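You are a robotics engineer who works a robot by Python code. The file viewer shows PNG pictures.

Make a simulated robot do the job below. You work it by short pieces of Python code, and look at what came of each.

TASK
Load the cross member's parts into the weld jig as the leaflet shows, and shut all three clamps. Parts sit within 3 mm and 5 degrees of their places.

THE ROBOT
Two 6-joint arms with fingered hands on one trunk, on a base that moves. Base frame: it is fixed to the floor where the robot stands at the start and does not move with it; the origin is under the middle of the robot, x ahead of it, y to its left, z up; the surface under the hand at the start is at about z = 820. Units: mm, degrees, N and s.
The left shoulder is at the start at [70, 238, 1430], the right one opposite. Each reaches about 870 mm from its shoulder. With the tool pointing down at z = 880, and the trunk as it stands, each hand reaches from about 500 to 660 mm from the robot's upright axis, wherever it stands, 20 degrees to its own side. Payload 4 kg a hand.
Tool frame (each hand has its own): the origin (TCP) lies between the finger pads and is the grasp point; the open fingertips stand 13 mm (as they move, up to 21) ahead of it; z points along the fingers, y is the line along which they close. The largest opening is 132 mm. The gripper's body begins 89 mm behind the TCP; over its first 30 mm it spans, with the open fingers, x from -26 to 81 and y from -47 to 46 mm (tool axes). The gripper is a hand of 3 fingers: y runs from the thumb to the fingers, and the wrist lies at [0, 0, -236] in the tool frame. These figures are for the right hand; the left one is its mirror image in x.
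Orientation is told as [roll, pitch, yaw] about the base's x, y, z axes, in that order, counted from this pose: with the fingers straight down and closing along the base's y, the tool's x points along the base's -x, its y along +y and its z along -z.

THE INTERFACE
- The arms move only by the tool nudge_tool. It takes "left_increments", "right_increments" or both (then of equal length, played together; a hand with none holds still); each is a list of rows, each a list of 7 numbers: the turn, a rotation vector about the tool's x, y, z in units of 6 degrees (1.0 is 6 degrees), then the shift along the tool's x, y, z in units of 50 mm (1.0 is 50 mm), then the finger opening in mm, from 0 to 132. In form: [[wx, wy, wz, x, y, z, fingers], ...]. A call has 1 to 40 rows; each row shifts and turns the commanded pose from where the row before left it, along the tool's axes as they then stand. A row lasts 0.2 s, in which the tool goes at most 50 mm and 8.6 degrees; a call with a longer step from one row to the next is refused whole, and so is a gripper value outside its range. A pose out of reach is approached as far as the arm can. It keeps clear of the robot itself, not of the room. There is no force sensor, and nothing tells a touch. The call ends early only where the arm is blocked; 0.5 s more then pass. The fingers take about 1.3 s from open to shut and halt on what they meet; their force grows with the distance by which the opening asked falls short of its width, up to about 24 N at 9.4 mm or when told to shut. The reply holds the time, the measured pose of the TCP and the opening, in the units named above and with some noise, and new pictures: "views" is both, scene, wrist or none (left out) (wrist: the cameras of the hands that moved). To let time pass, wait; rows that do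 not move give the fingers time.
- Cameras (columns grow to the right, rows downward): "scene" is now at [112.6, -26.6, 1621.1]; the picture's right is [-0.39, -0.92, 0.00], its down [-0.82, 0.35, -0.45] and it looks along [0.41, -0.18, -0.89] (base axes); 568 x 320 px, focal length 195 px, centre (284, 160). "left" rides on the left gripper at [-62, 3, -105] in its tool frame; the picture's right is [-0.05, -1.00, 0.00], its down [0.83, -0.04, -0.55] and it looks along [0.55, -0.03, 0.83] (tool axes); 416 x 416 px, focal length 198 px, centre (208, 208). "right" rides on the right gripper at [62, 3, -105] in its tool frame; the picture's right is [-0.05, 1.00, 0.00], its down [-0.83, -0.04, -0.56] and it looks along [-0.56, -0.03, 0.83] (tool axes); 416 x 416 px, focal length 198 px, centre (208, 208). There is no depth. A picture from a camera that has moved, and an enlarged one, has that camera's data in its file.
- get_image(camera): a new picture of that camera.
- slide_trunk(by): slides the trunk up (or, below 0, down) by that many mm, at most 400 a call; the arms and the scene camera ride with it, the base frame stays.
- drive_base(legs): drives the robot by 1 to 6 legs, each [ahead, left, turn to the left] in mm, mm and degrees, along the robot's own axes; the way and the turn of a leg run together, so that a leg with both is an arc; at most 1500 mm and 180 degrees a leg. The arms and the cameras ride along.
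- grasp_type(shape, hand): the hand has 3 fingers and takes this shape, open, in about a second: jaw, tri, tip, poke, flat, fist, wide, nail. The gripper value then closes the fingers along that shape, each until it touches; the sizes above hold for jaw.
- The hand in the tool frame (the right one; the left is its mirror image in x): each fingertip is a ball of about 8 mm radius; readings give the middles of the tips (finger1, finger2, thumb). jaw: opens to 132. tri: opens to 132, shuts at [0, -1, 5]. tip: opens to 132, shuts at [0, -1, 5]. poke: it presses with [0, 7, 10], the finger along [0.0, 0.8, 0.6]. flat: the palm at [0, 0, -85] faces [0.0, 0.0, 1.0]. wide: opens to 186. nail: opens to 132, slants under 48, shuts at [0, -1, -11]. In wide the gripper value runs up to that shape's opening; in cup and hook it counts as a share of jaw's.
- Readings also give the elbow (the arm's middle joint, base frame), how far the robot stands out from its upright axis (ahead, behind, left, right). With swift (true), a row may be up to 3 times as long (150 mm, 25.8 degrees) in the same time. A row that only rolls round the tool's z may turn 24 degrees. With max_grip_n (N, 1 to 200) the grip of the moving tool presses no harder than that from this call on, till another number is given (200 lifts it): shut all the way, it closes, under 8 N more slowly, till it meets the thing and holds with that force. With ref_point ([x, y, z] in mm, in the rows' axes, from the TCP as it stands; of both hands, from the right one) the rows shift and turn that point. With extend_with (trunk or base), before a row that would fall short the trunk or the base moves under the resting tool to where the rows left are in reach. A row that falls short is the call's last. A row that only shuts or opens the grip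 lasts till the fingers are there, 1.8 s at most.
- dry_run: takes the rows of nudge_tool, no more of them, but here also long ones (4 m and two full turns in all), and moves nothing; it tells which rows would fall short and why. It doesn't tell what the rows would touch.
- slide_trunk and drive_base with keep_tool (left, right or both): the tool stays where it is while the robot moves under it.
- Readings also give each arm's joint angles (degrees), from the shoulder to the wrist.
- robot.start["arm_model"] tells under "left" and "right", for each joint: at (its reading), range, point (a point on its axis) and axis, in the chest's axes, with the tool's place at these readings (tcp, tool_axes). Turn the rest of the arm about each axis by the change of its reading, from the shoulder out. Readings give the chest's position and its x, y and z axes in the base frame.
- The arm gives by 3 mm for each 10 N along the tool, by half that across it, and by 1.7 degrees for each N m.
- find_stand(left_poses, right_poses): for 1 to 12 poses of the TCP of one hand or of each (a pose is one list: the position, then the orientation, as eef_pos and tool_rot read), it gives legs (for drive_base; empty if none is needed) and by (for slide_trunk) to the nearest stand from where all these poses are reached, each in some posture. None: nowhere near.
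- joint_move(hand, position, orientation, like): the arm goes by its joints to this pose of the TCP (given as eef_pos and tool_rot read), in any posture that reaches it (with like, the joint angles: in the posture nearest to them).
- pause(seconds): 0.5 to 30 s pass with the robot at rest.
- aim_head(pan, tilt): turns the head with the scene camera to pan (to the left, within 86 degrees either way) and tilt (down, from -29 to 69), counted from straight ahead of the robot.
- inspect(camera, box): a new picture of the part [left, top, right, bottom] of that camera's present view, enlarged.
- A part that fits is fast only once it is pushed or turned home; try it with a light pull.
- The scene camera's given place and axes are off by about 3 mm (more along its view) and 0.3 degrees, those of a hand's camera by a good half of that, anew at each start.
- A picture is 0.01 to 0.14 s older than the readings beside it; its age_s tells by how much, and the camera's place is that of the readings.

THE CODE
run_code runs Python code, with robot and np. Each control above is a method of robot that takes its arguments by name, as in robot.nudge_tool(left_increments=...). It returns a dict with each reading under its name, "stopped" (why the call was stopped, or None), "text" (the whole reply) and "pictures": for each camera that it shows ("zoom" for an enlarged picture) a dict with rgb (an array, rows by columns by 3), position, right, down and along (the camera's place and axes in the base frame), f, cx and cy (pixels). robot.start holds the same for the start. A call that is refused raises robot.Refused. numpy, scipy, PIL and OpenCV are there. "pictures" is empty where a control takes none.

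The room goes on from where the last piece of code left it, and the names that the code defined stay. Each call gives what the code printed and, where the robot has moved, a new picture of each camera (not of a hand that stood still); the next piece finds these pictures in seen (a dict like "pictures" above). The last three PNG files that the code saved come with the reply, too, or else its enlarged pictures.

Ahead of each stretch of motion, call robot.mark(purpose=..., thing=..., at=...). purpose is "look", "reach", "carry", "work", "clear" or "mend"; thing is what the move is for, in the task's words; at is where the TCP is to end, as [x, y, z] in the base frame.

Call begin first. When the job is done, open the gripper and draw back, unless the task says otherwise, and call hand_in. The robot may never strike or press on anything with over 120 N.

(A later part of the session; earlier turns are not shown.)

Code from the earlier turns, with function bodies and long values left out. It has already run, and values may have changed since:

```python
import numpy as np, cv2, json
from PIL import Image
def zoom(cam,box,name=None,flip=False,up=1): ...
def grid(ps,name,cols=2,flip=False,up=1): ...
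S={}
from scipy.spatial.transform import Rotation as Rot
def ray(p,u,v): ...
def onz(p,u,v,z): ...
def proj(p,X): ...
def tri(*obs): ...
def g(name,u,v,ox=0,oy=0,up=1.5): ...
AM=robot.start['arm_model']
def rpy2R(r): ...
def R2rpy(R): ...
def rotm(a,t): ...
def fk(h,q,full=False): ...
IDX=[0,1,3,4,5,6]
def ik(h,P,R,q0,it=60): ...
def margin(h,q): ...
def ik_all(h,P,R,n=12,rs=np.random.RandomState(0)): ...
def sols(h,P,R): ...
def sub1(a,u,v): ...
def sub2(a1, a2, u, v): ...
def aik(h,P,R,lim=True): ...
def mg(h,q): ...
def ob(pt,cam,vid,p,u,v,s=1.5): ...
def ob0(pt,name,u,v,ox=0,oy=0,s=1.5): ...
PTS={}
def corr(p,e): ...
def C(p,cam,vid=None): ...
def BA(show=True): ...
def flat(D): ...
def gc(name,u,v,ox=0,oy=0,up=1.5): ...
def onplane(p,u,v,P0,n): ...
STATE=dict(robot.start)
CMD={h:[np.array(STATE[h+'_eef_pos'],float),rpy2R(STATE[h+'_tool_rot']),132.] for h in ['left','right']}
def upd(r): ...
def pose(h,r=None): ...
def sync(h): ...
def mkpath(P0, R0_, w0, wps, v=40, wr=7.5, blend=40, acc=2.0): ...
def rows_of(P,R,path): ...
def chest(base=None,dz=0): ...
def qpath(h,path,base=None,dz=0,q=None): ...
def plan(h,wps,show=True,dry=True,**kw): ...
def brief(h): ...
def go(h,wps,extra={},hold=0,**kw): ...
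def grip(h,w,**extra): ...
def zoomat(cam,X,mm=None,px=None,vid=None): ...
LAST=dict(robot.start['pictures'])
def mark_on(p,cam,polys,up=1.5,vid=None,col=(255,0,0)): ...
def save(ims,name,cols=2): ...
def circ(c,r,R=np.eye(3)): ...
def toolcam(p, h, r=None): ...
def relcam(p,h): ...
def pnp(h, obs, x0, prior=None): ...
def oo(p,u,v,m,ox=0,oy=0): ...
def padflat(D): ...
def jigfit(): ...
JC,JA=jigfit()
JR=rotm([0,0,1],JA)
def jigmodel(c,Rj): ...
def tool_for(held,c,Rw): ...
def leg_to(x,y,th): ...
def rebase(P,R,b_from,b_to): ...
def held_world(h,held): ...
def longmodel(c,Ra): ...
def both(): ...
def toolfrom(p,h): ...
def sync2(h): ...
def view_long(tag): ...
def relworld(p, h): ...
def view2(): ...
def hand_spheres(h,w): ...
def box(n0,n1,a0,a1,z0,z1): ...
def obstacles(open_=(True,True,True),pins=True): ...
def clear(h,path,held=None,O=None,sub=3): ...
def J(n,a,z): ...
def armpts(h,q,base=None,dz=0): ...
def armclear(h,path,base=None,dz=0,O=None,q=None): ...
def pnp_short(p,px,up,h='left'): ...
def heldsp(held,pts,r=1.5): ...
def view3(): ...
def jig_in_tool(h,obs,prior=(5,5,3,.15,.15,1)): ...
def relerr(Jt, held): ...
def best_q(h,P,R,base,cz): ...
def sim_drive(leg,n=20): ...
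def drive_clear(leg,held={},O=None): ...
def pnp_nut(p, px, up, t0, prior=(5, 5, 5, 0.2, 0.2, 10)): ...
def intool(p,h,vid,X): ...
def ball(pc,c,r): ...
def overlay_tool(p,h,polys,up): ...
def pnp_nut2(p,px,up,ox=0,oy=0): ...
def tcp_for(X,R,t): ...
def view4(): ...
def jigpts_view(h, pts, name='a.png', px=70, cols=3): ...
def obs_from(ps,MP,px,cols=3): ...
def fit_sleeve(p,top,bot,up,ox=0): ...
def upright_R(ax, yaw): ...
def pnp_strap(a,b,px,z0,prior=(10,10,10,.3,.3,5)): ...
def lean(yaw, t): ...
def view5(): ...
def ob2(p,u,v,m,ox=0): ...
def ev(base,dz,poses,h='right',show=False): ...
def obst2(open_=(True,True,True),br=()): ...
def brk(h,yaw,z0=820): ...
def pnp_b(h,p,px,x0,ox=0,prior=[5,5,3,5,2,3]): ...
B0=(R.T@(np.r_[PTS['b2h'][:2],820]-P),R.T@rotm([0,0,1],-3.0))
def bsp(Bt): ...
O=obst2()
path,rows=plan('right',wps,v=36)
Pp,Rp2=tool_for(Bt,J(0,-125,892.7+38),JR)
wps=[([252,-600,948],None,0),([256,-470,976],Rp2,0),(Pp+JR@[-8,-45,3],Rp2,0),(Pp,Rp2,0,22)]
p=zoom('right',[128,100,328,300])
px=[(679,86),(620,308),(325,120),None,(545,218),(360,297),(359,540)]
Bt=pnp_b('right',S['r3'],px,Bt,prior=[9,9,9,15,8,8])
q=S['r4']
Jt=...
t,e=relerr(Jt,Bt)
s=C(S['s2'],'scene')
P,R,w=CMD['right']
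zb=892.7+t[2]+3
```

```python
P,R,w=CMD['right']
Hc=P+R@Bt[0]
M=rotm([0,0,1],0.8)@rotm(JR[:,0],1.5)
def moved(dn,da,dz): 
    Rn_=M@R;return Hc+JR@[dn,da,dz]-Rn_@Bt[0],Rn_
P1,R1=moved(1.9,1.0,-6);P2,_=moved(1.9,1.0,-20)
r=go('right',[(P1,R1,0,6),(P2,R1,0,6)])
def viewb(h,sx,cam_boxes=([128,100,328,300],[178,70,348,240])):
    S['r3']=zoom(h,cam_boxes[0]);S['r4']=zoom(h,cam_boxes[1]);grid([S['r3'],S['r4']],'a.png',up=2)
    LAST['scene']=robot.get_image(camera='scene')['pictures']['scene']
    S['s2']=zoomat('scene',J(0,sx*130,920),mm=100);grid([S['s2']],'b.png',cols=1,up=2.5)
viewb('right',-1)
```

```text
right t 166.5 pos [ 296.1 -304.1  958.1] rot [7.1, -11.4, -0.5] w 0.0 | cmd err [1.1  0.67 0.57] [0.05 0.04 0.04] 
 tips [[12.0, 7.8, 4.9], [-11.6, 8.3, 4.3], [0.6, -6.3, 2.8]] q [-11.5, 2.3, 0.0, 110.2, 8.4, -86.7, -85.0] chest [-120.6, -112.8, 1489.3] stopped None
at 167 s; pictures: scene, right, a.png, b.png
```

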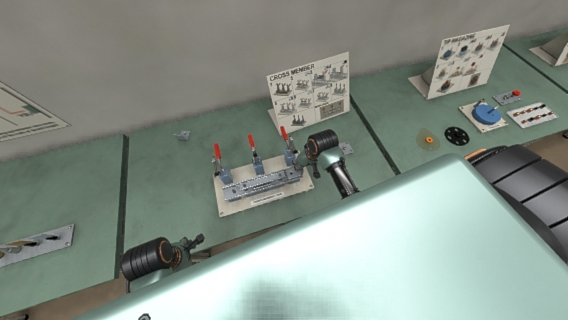

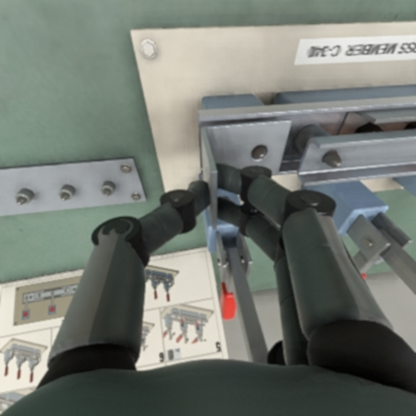

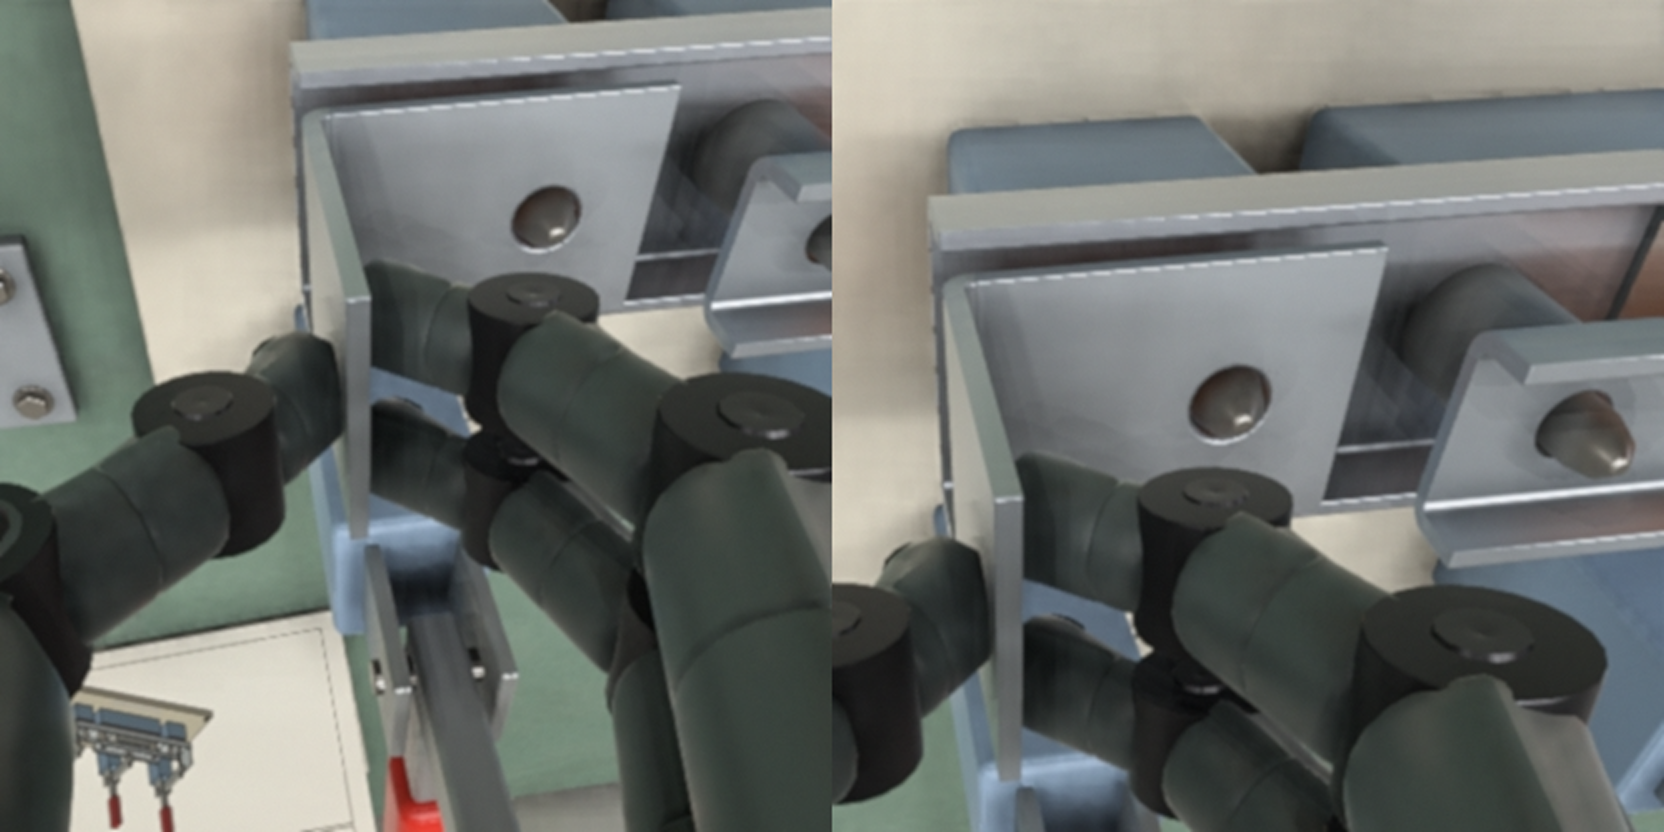

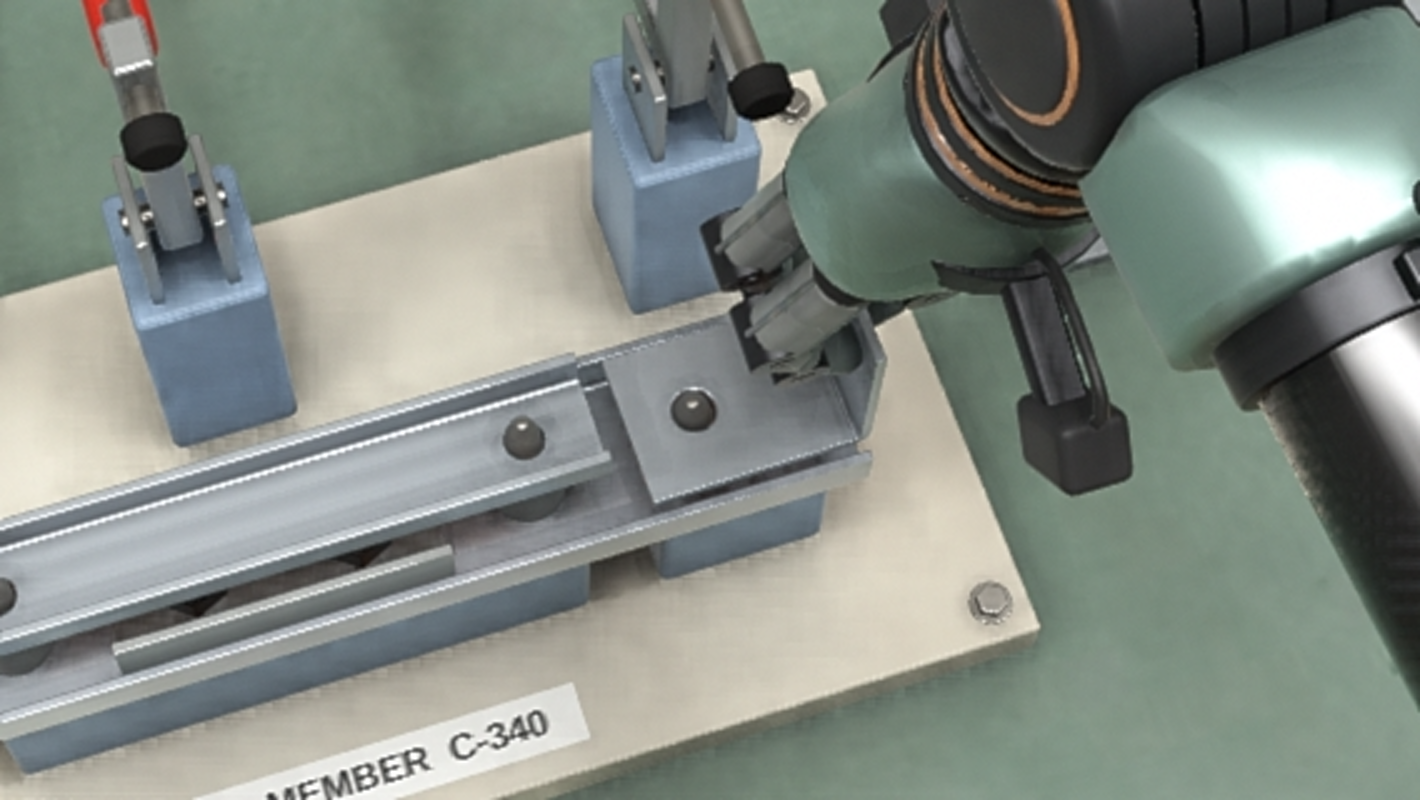

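```python
P,R,w=CMD['right']
r=go('right',[(P+[0,0,-17.3],None,0,6)])
viewb('right',-1)
```

```text
right t 168.0 pos [ 294.2 -304.4  941.4] rot [7.2, -11.5, -0.5] w 0.0 | cmd err [-0.8   0.37  1.17] [ 0.14 -0.06  0.06] 
 tips [[12.0, 7.8, 4.9], [-11.6, 8.3, 4.3], [0.6, -6.3, 2.8]] q [-11.6, 2.2, 0.0, 107.3, 8.2, -83.6, -85.5] chest [-120.4, -112.7, 1489.2] stopped None
at 168 s; pictures: scene, right, a.png, b.png
```

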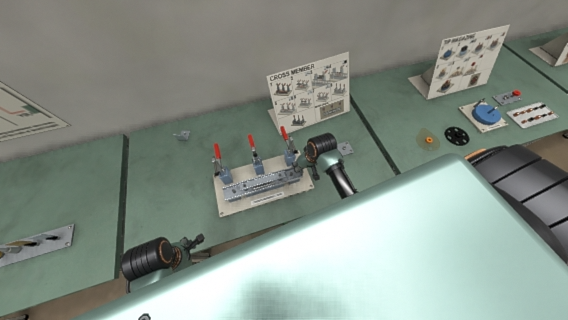

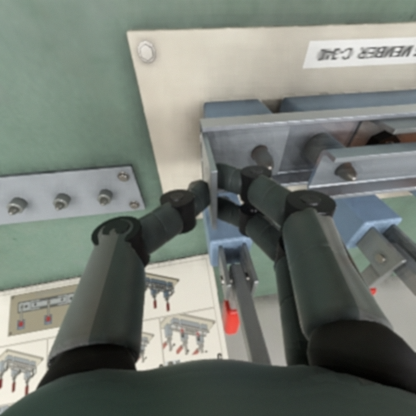

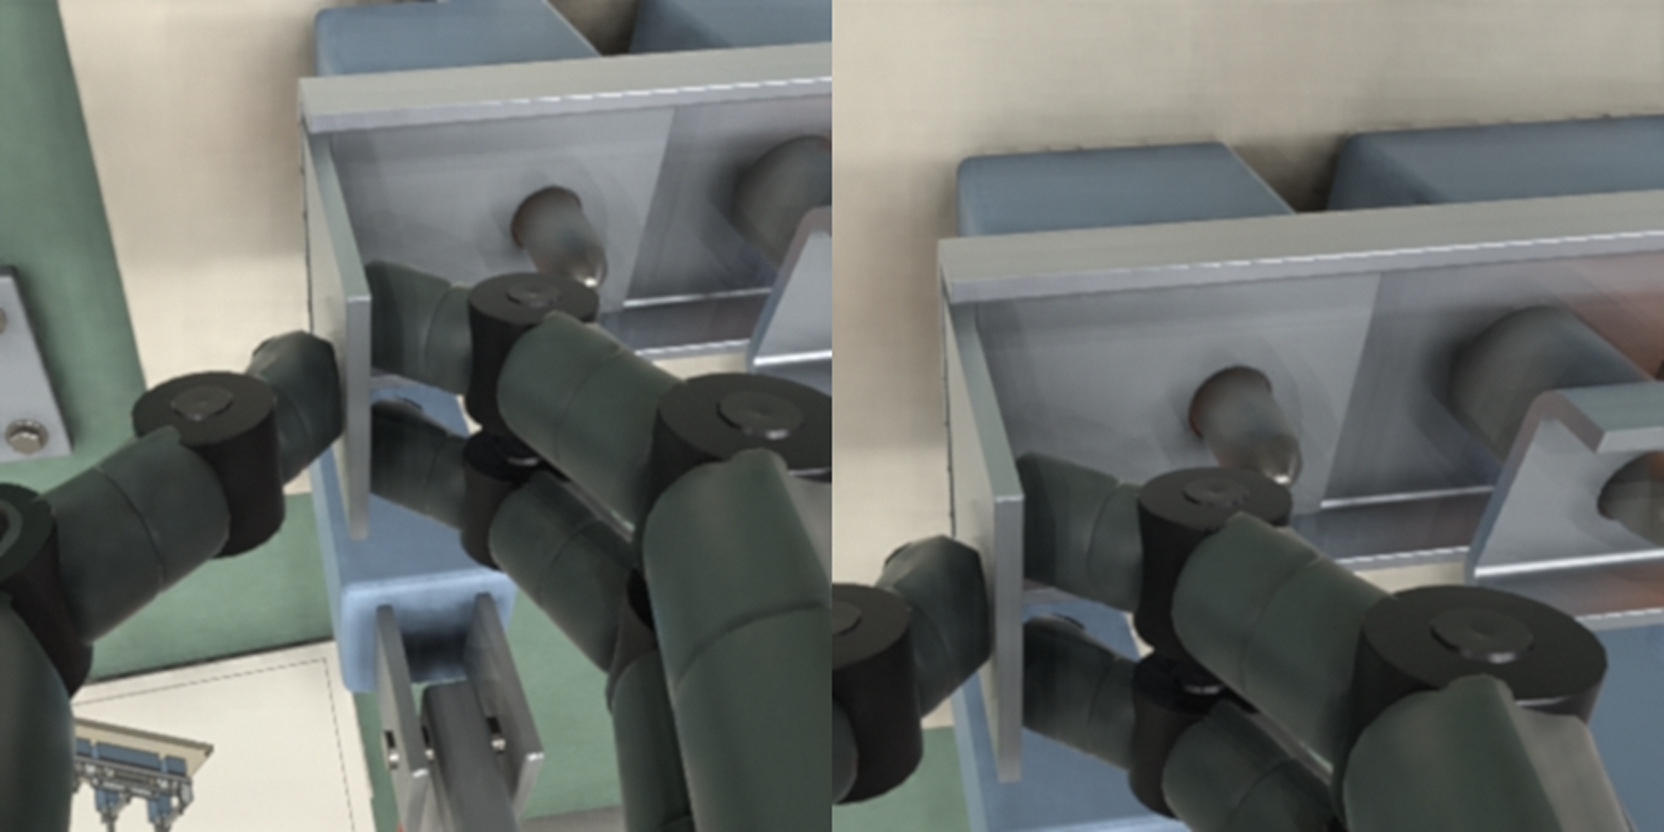

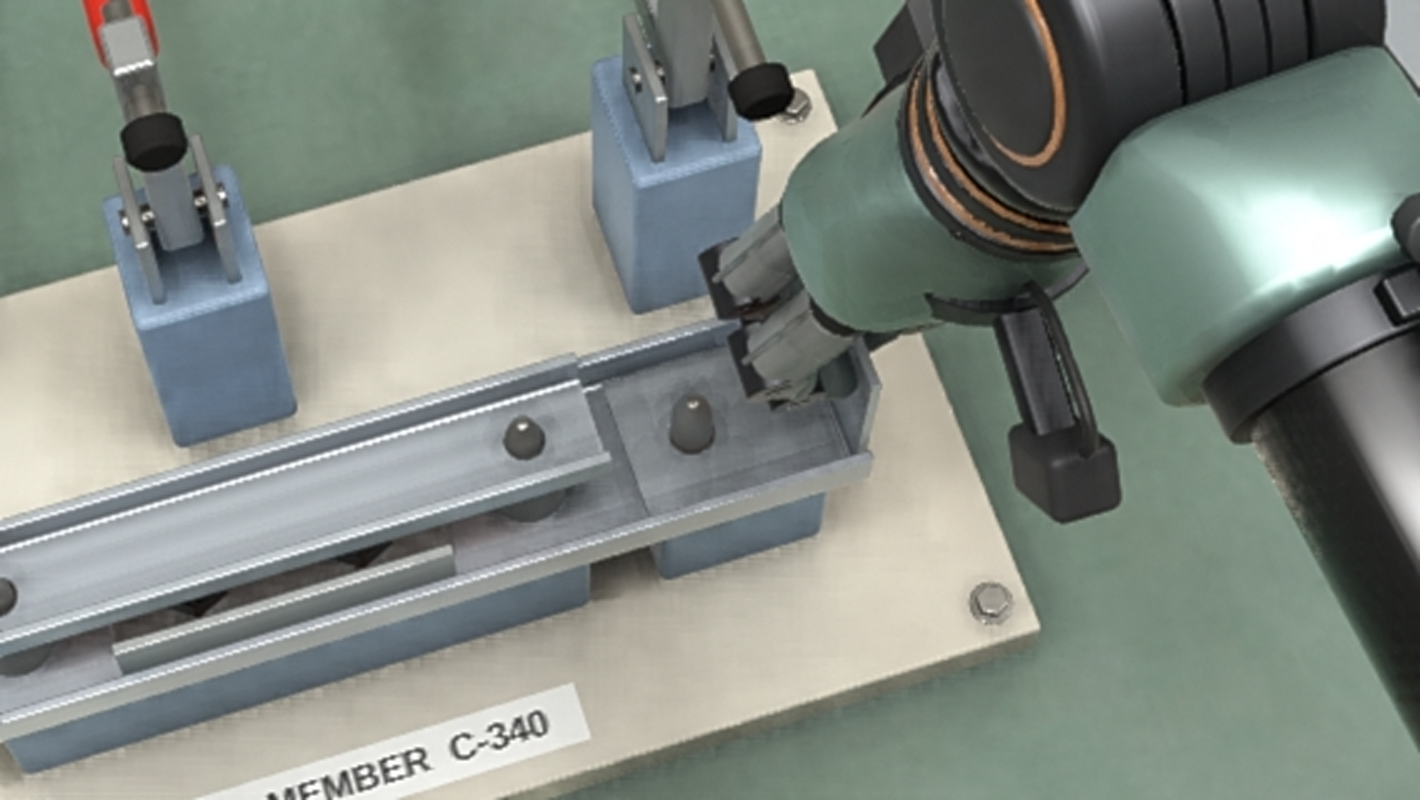

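```python
q=S['r4']
Jt=jig_in_tool('right',[ob2(q,1284,481,(0,-125,26.8),832),ob2(q,943,286,(-28,-170,15),832),ob2(q,937,240,(-28,-170,-3),832),ob2(q,1602,437,(-17,-95,45.8),832)],prior=(5,5,3,.3,.3,1))
t,e=relerr(Jt,Bt)
p=zoom('scene',[258,45,368,140]);Image.fromarray(cv2.resize(p['rgb'],None,fx=2.5,fy=2.5,interpolation=cv2.INTER_CUBIC)).save('a.png')
print(STATE['stands out'])
```

```text
pnp [  9.89 163.11  68.09  -0.26   0.09  -1.04] sd [0.62 0.25 0.75 0.28 0.28 0.22] res [-2.64  3.51  2.75  1.35 -1.1  -2.29  0.57 -2.23]
part in jig frame [  -0.12 -124.88    0.4 ] [-0.09  0.04 -0.24]
[424.0, 267.0, 294.0, 297.0]
at 168 s; pictures: a.png
```

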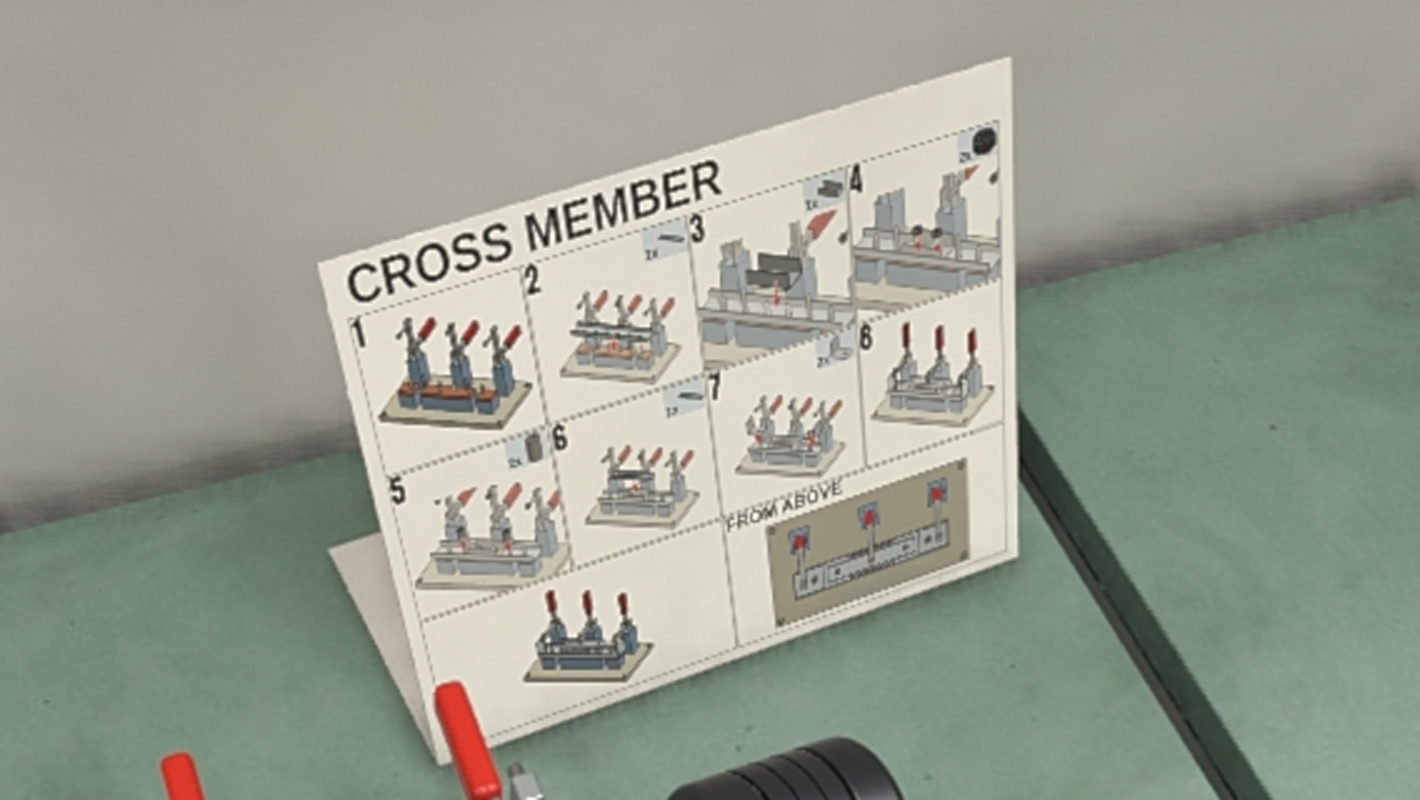

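```python
print(AM['left']['range'],AM['left']['point'],IDX)
def score(h,P,R,base,dz):
    c=np.array([base[0]+3,base[1],1490+dz]);Rc=rotm([0,0,1],base[2])
    s=[q for q in aik(h,Rc.T@(np.array(P,float)-c),Rc.T@R) if q[5]<0]
    if not s: return -9,None
    def m(q): return min(margin(h,q),(q[3]-24)/2,75-q[1],(q[1]+10)*1.5 if q[0]<15 else q[1]+23)
    q=max(s,key=m);return float(m(q)),q
def hpos(a,phi,r=103): return J(86+r*np.cos(np.radians(phi)),a,956.5+r*np.sin(np.radians(phi)))
def clamp_poses(a,yaw,l0,l1,n=4,side=0):
    o=[]
    for s in np.linspace(0,1,n):
        R=lean(yaw,l0+(l1-l0)*s);o.append(('c%d_%.1f'%(a,s),hpos(a,3.5+88*s)-R@[0,0,4],R))
    return o
placeL=[('preplace',J(0,170,980),rotm(JR[:,0],-6.5)@lean(179,12)),('place',J(0,170,941),rotm(JR[:,0],-6.5)@lean(179,12))]
def evs(base,dz,poses,h='left',show=False,cut=-99):
    mm=99
    for nm,P,R in poses:
        m,q=score(h,P,R,base,dz);mm=min(mm,m)
        if show: print(nm,round(m),None if q is None else np.round(q).astype(int).tolist())
        elif mm<cut: break
    return mm
import time;t0=time.time()
CP={'far':sum([clamp_poses(a,-1,20,66) for a in (150,-150,0)],[]),'near':sum([clamp_poses(a,179,-8,68) for a in (150,-150,0)],[])}
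for k in CP:
  res=[]
  for x in [-190,-160,-130,-100,-70]:
    for y in [-330,-290,-250,-210,-170]:
      for th in [-40,-34,-28,-22,-16,-10]:
        for dz in [0,-60]:
          res.append((round(evs((x,y,th),dz,placeL+CP[k],cut=0),1),x,y,th,dz))
  res.sort(reverse=True);print(k,res[:10],time.time()-t0)
```

```text
[[-66.0, 170.0], [-23.0, 147.0], [0.0, 0.0], [2.0, 144.0], [-164.0, 164.0], [-115.0, 115.0], [-172.0, 172.0]] [[65.9, 169.4, 0.5], [65.9, 239.2, 0.4], [141.0, 239.1, -59.7], [334.8, 239.1, -176.6], [439.8, 239.1, -184.5], [649.5, 239.2, -139.1], [649.7, 239.1, -194.1]] [0, 1, 3, 4, 5, 6]
far [(-0.0, -130, -170, -28, 0), (-0.1, -130, -250, -22, 0), (-0.9, -160, -330, -16, 0), (-1.1, -100, -330, -10, 0), (-1.2, -160, -210, -28, 0), (-1.3, -190, -330, -16, 0), (-1.7, -100, -210, -22, 0), (-2.4, -100, -170, -28, 0), (-3.0, -70, -290, -10, 0), (-3.8, -190, -170, -34, 0)] 5.908111095428467
near [(-0.1, -130, -250, -22, 0), (-1.2, -160, -210, -28, 0), (-1.6, -130, -330, -10, 0), (-2.6, -190, -290, -22, 0), (-3.6, -160, -330, -10, -60), (-3.8, -190, -170, -34, 0), (-8.9, -130, -330, -16, 0), (-9, -70, -170, -10, 0), (-9, -70, -170, -10, -60), (-9, -70, -170, -16, 0)] 9.79204249382019
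at 168 s; pictures: none, as the robot has not moved
```

```python
evs((-130,-250,-22),0,placeL+CP['far'],show=True);print()
evs((-130,-330,-18),0,placeL+CP['far'],show=True);print()
evs((-160,-330,-22),0,placeL+CP['far'],show=True)
```

```text
preplace 0 [-50, 75, 0, 118, 41, -41, -27]
place 20 [-41, 55, 0, 111, 41, -50, -47]
c150_0.0 33 [-3, 36, 0, 90, 28, -68, 113]
c150_0.3 30 [-19, 45, 0, 108, 19, -55, 132]
c150_0.7 10 [-37, 51, 0, 119, -10, -45, 162]
c150_1.0 -1 [-49, 39, 0, 120, -52, -38, -173]
c-150_0.0 13 [17, -10, 0, 77, -18, -75, 114]
c-150_0.3 -12 [4, -18, 0, 95, -31, -65, 111]
c-150_0.7 -9 None
c-150_1.0 -9 None
c0_0.0 31 [7, 11, 0, 90, 3, -78, 111]
c0_0.3 28 [-6, 9, 0, 107, -5, -69, 115]
c0_0.7 19 [-20, 3, 0, 119, -19, -53, 118]
c0_1.0 5 [-35, -7, 0, 120, -45, -26, 134]

preplace -9 None
place 10 [-43, 65, 0, 103, 54, -40, -56]
c150_0.0 29 [-1, 40, 0, 83, 36, -64, 104]
c150_0.3 22 [-20, 53, 0, 101, 30, -46, 126]
c150_0.7 -7 [-43, 67, 0, 113, -13, -35, 179]
c150_1.0 12 [-54, 58, 0, 115, -58, -39, -151]
c-150_0.0 8 [14, -5, 0, 82, -11, -77, 108]
c-150_0.3 -1 [1, -11, 0, 100, -20, -67, 106]
c-150_0.7 -16 [-14, -20, 0, 112, -30, -47, 103]
c-150_1.0 -9 None
c0_0.0 32 [6, 18, 0, 89, 12, -76, 107]
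c0_0.3 37 [-7, 20, 0, 107, 6, -66, 115]
c0_0.7 25 [-22, 19, 0, 119, -8, -51, 124]
c0_1.0 23 [-37, 12, 0, 121, -39, -28, 145]

preplace -9 None
place 5 [-47, 70, 0, 100, 59, -34, -54]
c150_0.0 27 [-1, 44, 0, 78, 40, -61, 104]
c150_0.3 17 [-22, 58, 0, 97, 33, -42, 131]
c150_0.7 -2 [-49, 77, 0, 110, -19, -36, -162]
c150_1.0 9 [-57, 64, 0, 112, -57, -44, -143]
c-150_0.0 24 [16, 1, 0, 79, -6, -76, 111]
c-150_0.3 11 [4, -3, 0, 98, -16, -69, 112]
c-150_0.7 -2 [-11, -11, 0, 111, -28, -51, 112]
c-150_1.0 -15 [-26, -20, 0, 113, -49, -24, 124]
c0_0.0 31 [7, 24, 0, 85, 17, -74, 110]
c0_0.3 40 [-7, 27, 0, 104, 10, -65, 120]
c0_0.7 27 [-22, 27, 0, 117, -7, -51, 134]
c0_1.0 16 [-36, 19, 0, 119, -41, -33, 156]
at 168 s; pictures: none, as the robot has not moved
```

```python
def hR(yaw,l,side):  # side>0: wrist to the left (+y)
    R=lean(yaw,l);ax=rotm(JR[:,1],-l)@JR[:,0];return rotm(ax,-side)@R
def clamp_poses(a,yaw,l0,l1,n=4,side=0):
    o=[]
    for s in np.linspace(0,1,n):
        R=hR(yaw,l0+(l1-l0)*s,side);o.append(('c%d_%.1f'%(a,s),hpos(a,3.5+88*s)-R@[0,0,4],R))
    return o
print(-hR(-1,20,15)[:,2])
placeL=[('preplace',J(0,170,977),rotm(JR[:,0],-6.5)@lean(179,12)),('place',J(0,170,941),rotm(JR[:,0],-6.5)@lean(179,12))]
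from scipy.optimize import minimize
for yaw,l0 in [(-1,20),(-1,5)]:
 for l1 in (50,58,66):
  for sd in (10,15):
    poses=placeL+clamp_poses(150,yaw,l0,l1,side=-sd)+clamp_poses(-150,yaw,l0,l1,side=sd)+clamp_poses(0,yaw,l0,l1)
    best=None
    for x0 in [(-130,-250,-22),(-130,-320,-14),(-160,-200,-30)]:
        s=minimize(lambda x:-evs((x[0]*5,x[1]*5,x[2]),0,poses)+max(0,-330-x[1]*5),[x0[0]/5,x0[1]/5,x0[2]],method='Nelder-Mead',options=dict(maxfev=70,initial_simplex=np.array([x0[0]/5,x0[1]/5,x0[2]])+np.vstack([np.zeros(3),np.eye(3)*4])))
        if best is None or s.fun<best.fun:best=s
    print(l0,l1,sd,round(-best.fun,1),best.x*[5,5,1])
```

```text
[-0.33  0.27  0.91]
20 50 10 -9.0 [-110. -250.  -22.]
20 50 15 -9.0 [-130. -250.  -22.]
20 58 10 -9.0 [-110. -250.  -22.]
20 58 15 -9.0 [-110. -230.  -30.]
20 66 10 -9.0 [-110. -250.  -22.]
20 66 15 -9.0 [-110. -230.  -30.]
5 50 10 -9.0 [-130. -250.  -18.]
5 50 15 -9.0 [-130. -250.  -22.]
5 58 10 -9.0 [-110. -250.  -22.]
5 58 15 -9.0 [-130. -250.  -22.]
5 66 10 -9.0 [-110. -250.  -22.]
5 66 15 -9.0 [-110. -230.  -30.]
at 168 s; pictures: none, as the robot has not moved
```

```python
for sd in (15,-15):
    poses=placeL+clamp_poses(150,-1,20,58,side=-sd)+clamp_poses(-150,-1,20,58,side=sd)
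    evs((-130,-270,-20),0,poses,show=True);print()
```

```text
preplace 2 [-48, 73, 0, 115, 45, -42, -35]
place 19 [-39, 56, 0, 109, 43, -50, -51]
c150_0.0 32 [3, 25, 0, 88, 4, -78, 113]
c150_0.3 39 [-9, 30, 0, 105, 0, -73, 124]
c150_0.7 25 [-24, 33, 0, 119, -11, -65, 139]
c150_1.0 16 [-38, 28, 0, 124, -35, -54, 156]
c-150_0.0 12 [13, -2, 0, 82, 6, -71, 106]
c-150_0.3 5 [2, -7, 0, 99, -1, -66, 103]
c-150_0.7 -8 [-11, -15, 0, 112, -8, -54, 95]
c-150_1.0 -9 None

preplace 2 [-48, 73, 0, 115, 45, -42, -35]
place 19 [-39, 56, 0, 109, 43, -50, -51]
c150_0.0 29 [-3, 43, 0, 82, 55, -58, 96]
c150_0.3 19 [-21, 56, 0, 99, 53, -38, 112]
c150_0.7 -3 [-48, 78, 0, 112, -14, -20, -165]
c150_1.0 -3 [-63, 78, 0, 117, -60, -37, -130]
c-150_0.0 7 [22, -16, 0, 65, -37, -78, 121]
c-150_0.3 -9 None
c-150_0.7 -9 None
c-150_1.0 -9 None
at 168 s; pictures: none, as the robot has not moved
```

```python
def opt(poses,starts,dz=0,h='left',pen=lambda x:0):
    best=None
    for x0 in starts:
        z0=np.array([x0[0]/5,x0[1]/5,x0[2]])
        s=minimize(lambda x:-evs((x[0]*5,x[1]*5,x[2]),dz,poses,h)+max(0,-330-x[1]*5)+max(0,x[0]*5-10)+max(0,x[1]*5-100)+pen(x*[5,5,1]),z0,method='Nelder-Mead',options=dict(maxfev=90,initial_simplex=z0+np.vstack([np.zeros(3),np.eye(3)*4])))
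        if best is None or s.fun<best.fun:best=s
    return round(-best.fun,1),np.round(best.x*[5,5,1],1)
cl=lambda a,side=0,l0=20,l1=60:clamp_poses(a,-1,l0,l1,side=side)
print('place+L+M',opt(placeL+cl(150,-10)+cl(0,8),[(-130,-230,-20),(-130,-280,-12),(-160,-170,-30)]))
print('place+L',opt(placeL+cl(150),[(-130,-200,-20),(-130,-250,-12),(-160,-130,-30)]))
print('M+R',opt(cl(0,-8)+cl(-150,10),[(-130,-330,-25),(-160,-300,-35)]))
print('R',opt(cl(-150,5),[(-130,-330,-30),(-160,-300,-40)]))
print('LMR',opt(cl(150,-15)+cl(0)+cl(-150,15),[(-130,-330,-22),(-160,-280,-32),(-160,-230,-40)]))
# pick
c2,c3=PTS['b1c2'],PTS['b1c3'];d=c2-c3;yawB=np.degrees(np.arctan2(d[1],d[0]));print(yawB,np.degrees(np.arctan2(*(PTS['b1c0']-PTS['b1c1'])[1::-1])))
def pickL(t=12,yb=68.2):
    Rb_=rotm([0,0,1],yb+180) # bracket frame (base along its +y)
    U=np.r_[PTS['b1h'][:2],820]+Rb_@[0,-43.5,43.2]
    R=rotm([0,0,1],yb+1.12)@lean(178.88,t);G=U-R@[0,0,5]
    return [('pre',G-R@[0,0,38],R),('pick',G,R),('lift',G+[0,0,36],R)]
print(pickL()[1][1],R2rpy(pickL()[1][2]))
for dz in (0,-40,-80,-120,-160): print('pick',dz,opt(pickL(),[(0,-150,-15),(0,-50,-15),(0,0,-30)],dz))
```

```text
place+L+M (np.float64(25.5), array([-147.4, -307.2,  -10.4]))
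place+L (np.float64(26.1), array([-143.7, -264.8,   -9.8]))
M+R (np.float64(21.9), array([-226.6, -329.7,  -26.5]))
R (np.float64(27.0), array([-225.2, -284. ,  -39.6]))
LMR (np.float64(4.9), array([-157.2, -251.9,  -35.8]))
67.9816157423654 68.34800083161569
[687.6  198.93 868.09] [  -0.    12.  -111.8]
pick 0 (np.float64(20.0), array([  9.7,  98.2, -60.5]))
pick -40 (np.float64(23.6), array([  9.9,  99.5, -53.7]))
pick -80 (np.float64(25.9), array([  9.5,  63.8, -46.2]))
pick -120 (np.float64(25.1), array([  9.5, -61.7, -34.4]))
pick -160 (np.float64(23.2), array([   8.9, -153.1,  -27.7]))
at 168 s; pictures: none, as the robot has not moved
```

```python
S1=(5,-135,-27);DZ=-120
evs(S1,DZ,pickL(),show=True)
S0=tuple(STATE['robot x, y, heading'])
_,Ppre,Rpre=pickL()[0]
PL,RL=rebase(Ppre+[0,0,-DZ],Rpre,S1,S0);print(PL,R2rpy(RL),R2rpy(CMD['left'][1]))
P,R,w=CMD['right']
Ppark,Rpark=rebase(np.array([235.,-275,975]),rpy2R([0,0,-5]),(0,0,0),S0);print(Ppark,score('right',Ppark,Rpark,S0,0))
wr=[(P+R@[0,0,-30],None,30,15),(P+R@[0,0,-30]+[-50,-12,8],None,30,30),(Ppark,Rpark,30,30)]
wl=[(PL,RL,36,45)]
def two(wl,wr,w0r=None,**kw):
    pl=mkpath(*CMD['left'],wl,**kw);pr=mkpath(CMD['right'][0],CMD['right'][1],CMD['right'][2] if w0r is None else w0r,wr,**kw)
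    n=max(len(pl),len(pr));pl+=[pl[-1]]*(n-len(pl));pr+=[pr[-1]]*(n-len(pr));return pl,pr
pl,pr=two(wl,wr,w0r=24)
O=obst2(br='r')
for h,pp in (('left',pl),('right',pr)):
    for (p_,r_,w_),q in zip(pp,qpath(h,pp)): print(h,np.round(p_),np.round(R2rpy(r_)),round(w_),None if q is None else np.round(q).tolist())
CMD['right'][2]=24;clear('right',pr,O=O);CMD['right'][2]=0;clear('left',pl,O=O)
print(robot.dry_run(left_increments=rows_of(*CMD['left'][:2],pl),right_increments=rows_of(*CMD['right'][:2],pr))['text'])
leg=leg_to(*S1);bs=sim_drive(leg);print(leg)
for h,(p_,r_,w_) in (('left',pl[-1]),('right',pr[-1])):
    path=[(*rebase(p_,r_,S0,x),w_) for x in bs];print(h,[np.round(p[0]).tolist() for p in path[::4]])
    sv=CMD[h];CMD[h]=list(path[0]);clear(h,path,None,O,sub=1);CMD[h]=sv
```

```text
pre 23 [15, 43, 0, 71, 30, -89, -8]
pick 20 [17, 41, 0, 63, 27, -83, -11]
lift 23 [15, 44, 0, 69, 30, -89, -9]
[ 291.38  520.6  1025.26] [ -0.   12.  -80.8] [ -0.1   0.  -68.5]
[ 130.61 -367.34  975.  ] (14.91426318515829, array([-34.  ,  15.31,   0.  , 129.09,  12.76, -94.17, -75.39]))
left [ 93. 151. 984.] [ -0.   0. -69.] 56 [-33.0, 2.0, 0.0, 131.0, 1.0, -99.0, 18.0]
left [108. 178. 987.] [  0.   1. -70.] 55 [-30.0, 11.0, 0.0, 129.0, 9.0, -100.0, 23.0]
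left [128. 217. 992.] [  0.   2. -71.] 53 [-26.0, 22.0, 0.0, 126.0, 18.0, -100.0, 28.0]
left [149. 255. 996.] [  0.   4. -72.] 51 [-22.0, 31.0, 0.0, 122.0, 25.0, -98.0, 29.0]
left [ 169.  293. 1000.] [  0.   5. -73.] 49 [-18.0, 37.0, 0.0, 117.0, 31.0, -96.0, 28.0]
left [ 190.  331. 1004.] [  0.   6. -75.] 47 [-15.0, 42.0, 0.0, 112.0, 35.0, -94.0, 25.0]
left [ 210.  369. 1008.] [  0.   7. -76.] 44 [-10.0, 44.0, 0.0, 105.0, 37.0, -93.0, 20.0]
left [ 231.  407. 1013.] [  0.   8. -77.] 42 [-5.0, 45.0, 0.0, 98.0, 37.0, -93.0, 14.0]
left [ 251.  446. 1017.] [  0.  10. -78.] 40 [1.0, 45.0, 0.0, 90.0, 36.0, -92.0, 7.0]
left [ 272.  484. 1021.] [  0.  11. -80.] 38 [8.0, 44.0, 0.0, 81.0, 33.0, -91.0, -0.0]
left [ 286.  511. 1024.] [  0.  12. -80.] 37 [14.0, 43.0, 0.0, 73.0, 30.0, -90.0, -6.0]
left [ 291.  521. 1025.] [ -0.  12. -81.] 36 [16.0, 43.0, 0.0, 70.0, 29.0, -89.0, -8.0]
right [ 294. -305.  944.] [  7. -11.  -1.] 25 [-11.0, 3.0, 0.0, 107.0, 9.0, -84.0, -85.0]
right [ 292. -306.  954.] [  7. -11.  -1.] 27 [-11.0, 3.0, 0.0, 109.0, 9.0, -86.0, -85.0]
right [ 284. -309.  966.] [  7. -11.  -1.] 29 [-12.0, 4.0, 0.0, 112.0, 10.0, -88.0, -84.0]
right [ 264. -314.  973.] [  7. -11.  -1.] 30 [-16.0, 6.0, 0.0, 116.0, 11.0, -88.0, -83.0]
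right [ 236. -323.  976.] [  6. -11.  -1.] 30 [-21.0, 8.0, 0.0, 121.0, 12.0, -89.0, -82.0]
right [ 210. -333.  977.] [ 5. -8. -1.] 30 [-24.0, 9.0, 0.0, 123.0, 12.0, -90.0, -80.0]
right [ 183. -345.  976.] [ 3. -6. -1.] 30 [-27.0, 11.0, 0.0, 126.0, 12.0, -92.0, -79.0]
right [ 156. -356.  976.] [ 2. -3. -1.] 30 [-30.0, 13.0, 0.0, 127.0, 13.0, -93.0, -77.0]
right [ 137. -365.  975.] [ 0. -1. -1.] 30 [-33.0, 15.0, 0.0, 129.0, 13.0, -94.0, -76.0]
right [ 131. -367.  975.] [ 0.  0. -1.] 30 [-33.0, 15.0, 0.0, 129.0, 13.0, -95.0, -75.0]
right [ 131. -367.  975.] [ 0.  0. -1.] 30 [-33.0, 15.0, 0.0, 129.0, 13.0, -95.0, -75.0]
right [ 131. -367.  975.] [ 0.  0. -1.] 30 [-33.0, 15.0, 0.0, 129.0, 13.0, -95.0, -75.0]
clear [('brR', (8.5, 1)), ('pin-125', (16.9, 0)), ('pad2', (18.2, 0)), ('spin2', (18.2, 0)), ('long', (21.3, 0)), ('strap', (38.2, 0))]
clear [('table', (153.2, 0)), ('long', (186.3, 0)), ('pad0', (191.8, 1)), ('spin0', (194.7, 1)), ('pin125', (220.2, 0)), ('strap', (234.2, 0))]
every row is in reach
left fingertips at the last pose, as now bent (base frame): [[329.0, 517.0, 1018.0], [325.0, 540.0, 1023.0], [253.0, 516.0, 1021.0]]
right fingertips at the last pose, as now bent (base frame): [[120.0, -358.0, 971.0], [144.0, -359.0, 972.0], [132.0, -373.0, 973.0]]
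[132.14005749419968, 0.4383503663378841, -31.0]
left [[315.0, 510.0, 1025.0], [406.0, 459.0, 1025.0], [490.0, 399.0, 1025.0], [568.0, 331.0, 1025.0], [638.0, 254.0, 1025.0]]
clear [('wall', (99.9, 19)), ('table', (190.4, 19)), ('handle0', (199.2, 19)), ('spin0', (247.3, 16)), ('arm0', (252.1, 16)), ('plate0', (275.4, 16))]
right [[130.0, -374.0, 975.0], [127.0, -399.0, 975.0], [120.0, -424.0, 975.0], [111.0, -448.0, 975.0], [100.0, -470.0, 975.0]]
clear [('brR', (127.4, 0)), ('long', (137.3, 0)), ('table', (142.5, 0)), ('pin-125', (165.2, 0)), ('pad2', (165.4, 0)), ('spin2', (166.6, 0))]
at 168 s; pictures: scene
```

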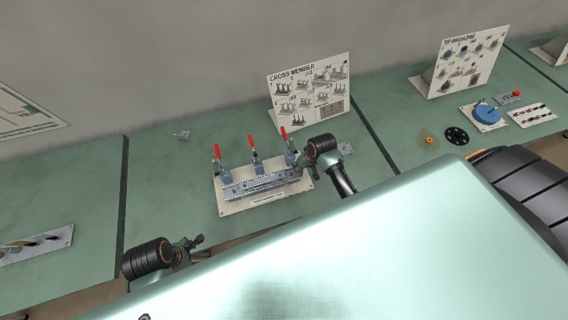

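```python
robot.mark(purpose='clear',thing='right angle bracket',at=Ppark.tolist())
r=grip('right',24)
def go2(pl,pr,**extra):
    r=upd(robot.nudge_tool(left_increments=rows_of(*CMD['left'][:2],pl),right_increments=rows_of(*CMD['right'][:2],pr),**extra))
    CMD['left']=list(pl[-1]);CMD['right']=list(pr[-1]);brief('left');brief('right')
    if r['stopped']: print(r['text'])
    return r
r=go2(pl,pr)
LAST['scene']=robot.get_image(camera='scene')['pictures']['scene']
S['s2']=zoomat('scene',J(0,-100,920),mm=100);grid([S['s2']],'b.png',cols=1,up=2.5)
p=zoomat('scene',PTS['b1h'],mm=100);S['s1']=p
save([mark_on(p,'scene',brk(PTS['b1h'],248.2),up=2.5)],'a.png',1)
```

```text
right t 169.2 pos [ 293.9 -304.   941.7] rot [7.2, -11.5, -0.5] w 23.5 | cmd err [-1.1   0.77  1.47] [ 0.14 -0.06  0.06] 
 tips [[12.7, 19.3, 5.2], [-12.0, 19.6, 4.7], [-0.7, -20.7, 3.7]] q [-11.6, 2.1, 0.0, 107.4, 8.2, -83.7, -85.5] chest [-120.6, -112.7, 1489.3] stopped None
left t 172.7 pos [ 291.2  521.9 1024.8] rot [0.1, 11.8, -80.7] w 37.4 | cmd err [-0.18  1.3  -0.46] [-0.18 -0.13  0.08] 
 tips [[-11.7, 25.9, 5.5], [12.4, 25.8, 5.2], [0.3, -27.9, 4.1]] q [14.5, 44.5, 0.0, 71.2, 30.9, -89.0, -7.9] chest [-118.1, -111.0, 1489.5] stopped None
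right t 172.7 pos [ 131.8 -365.8  975.6] rot [0.2, -0.2, -1.0] w 30.0 | cmd err [1.19 1.54 0.6 ] [ 0.2 -0.2  0. ] 
 tips [[12.6, 22.5, 4.8], [-12.0, 23.8, 5.3], [-0.4, -24.3, 3.6]] q [-34.7, 14.7, 0.0, 130.1, 12.2, -94.1, -75.5] chest [-118.1, -111.0, 1489.5] stopped None
at 173 s; pictures: scene, right, left, b.png, a.png
```

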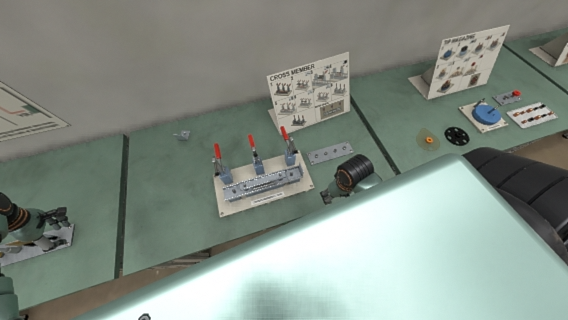

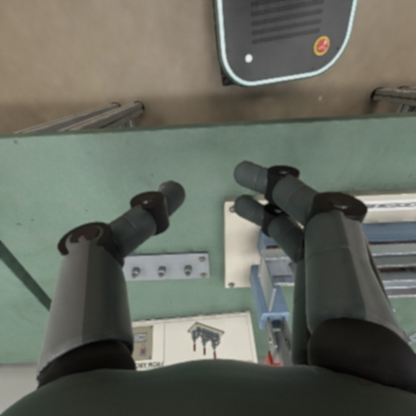

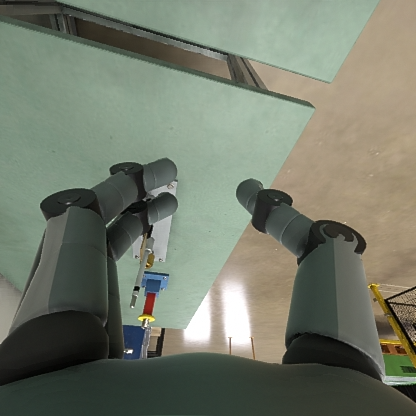

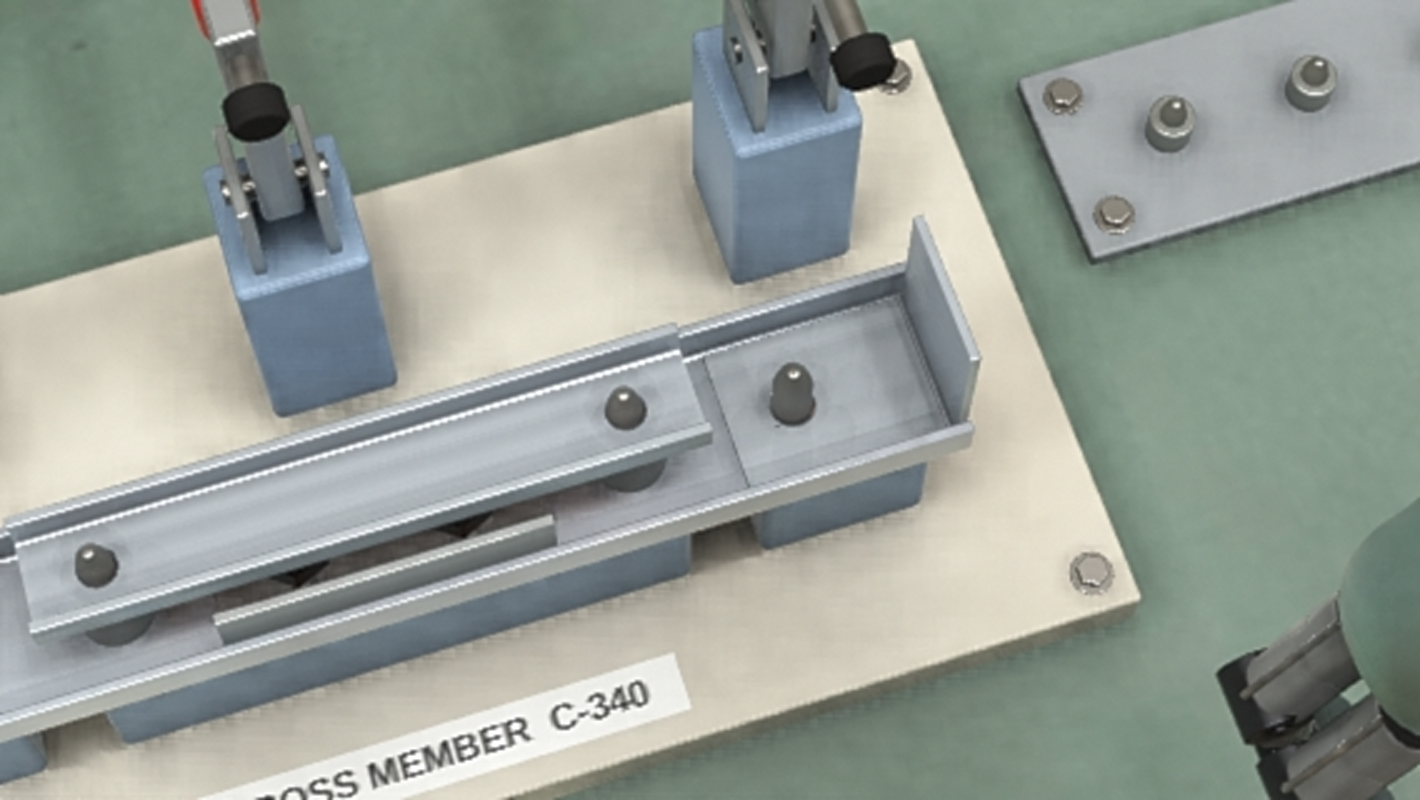

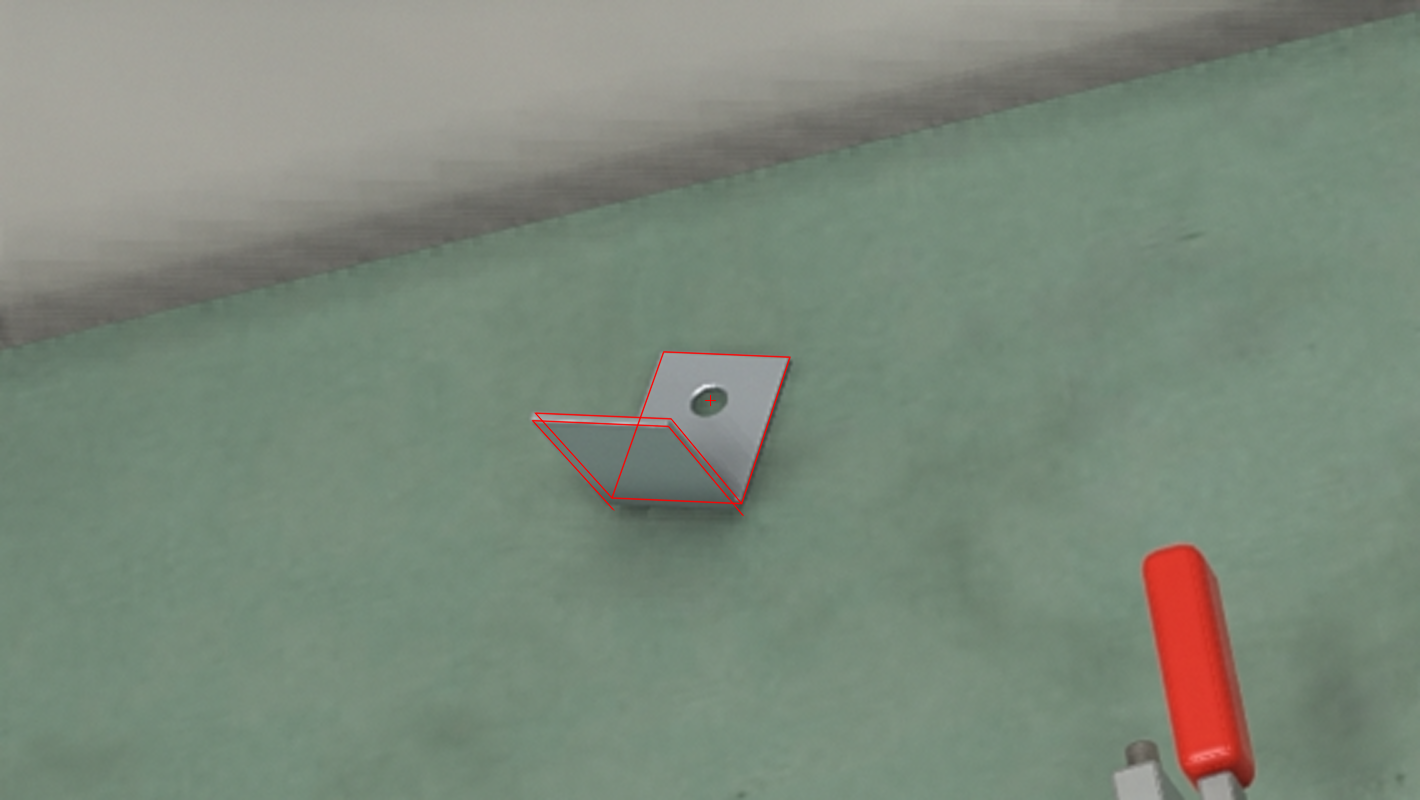

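```python
p=C(seen['right'],'right')
for nm,uv in [('legL',(378,96)),('legR',(138,109)),('legR2',(115,106))]: print(nm,onz(p,*uv,0))
for z in (150,200,250):
    print(z,[np.round(rebase(onz(p,*uv,z),np.eye(3),S0,(0,0,0))[0]).tolist() for uv in [(218,60),(228,80),(250,86),(310,76),(340,55),(356,0),(214,0)]])
z=zoom('right',[190,0,416,130]);grid([z],'a.png',cols=1,up=2.5)
```

```text
legL [204.11 444.42   0.  ]
legR [ 183.1  -711.74    0.  ]
legR2 [ 162.69 -819.92    0.  ]
150 [[132.0, -220.0, 150.0], [200.0, -188.0, 150.0], [232.0, -102.0, 150.0], [230.0, 131.0, 150.0], [178.0, 233.0, 150.0], [35.0, 252.0, 150.0], [-29.0, -216.0, 150.0]]
200 [[134.0, -223.0, 200.0], [199.0, -192.0, 200.0], [229.0, -111.0, 200.0], [227.0, 110.0, 200.0], [178.0, 206.0, 200.0], [42.0, 224.0, 200.0], [-18.0, -219.0, 200.0]]
250 [[136.0, -225.0, 250.0], [197.0, -196.0, 250.0], [226.0, -120.0, 250.0], [224.0, 88.0, 250.0], [178.0, 179.0, 250.0], [50.0, 196.0, 250.0], [-7.0, -222.0, 250.0]]
at 173 s; pictures: a.png
```

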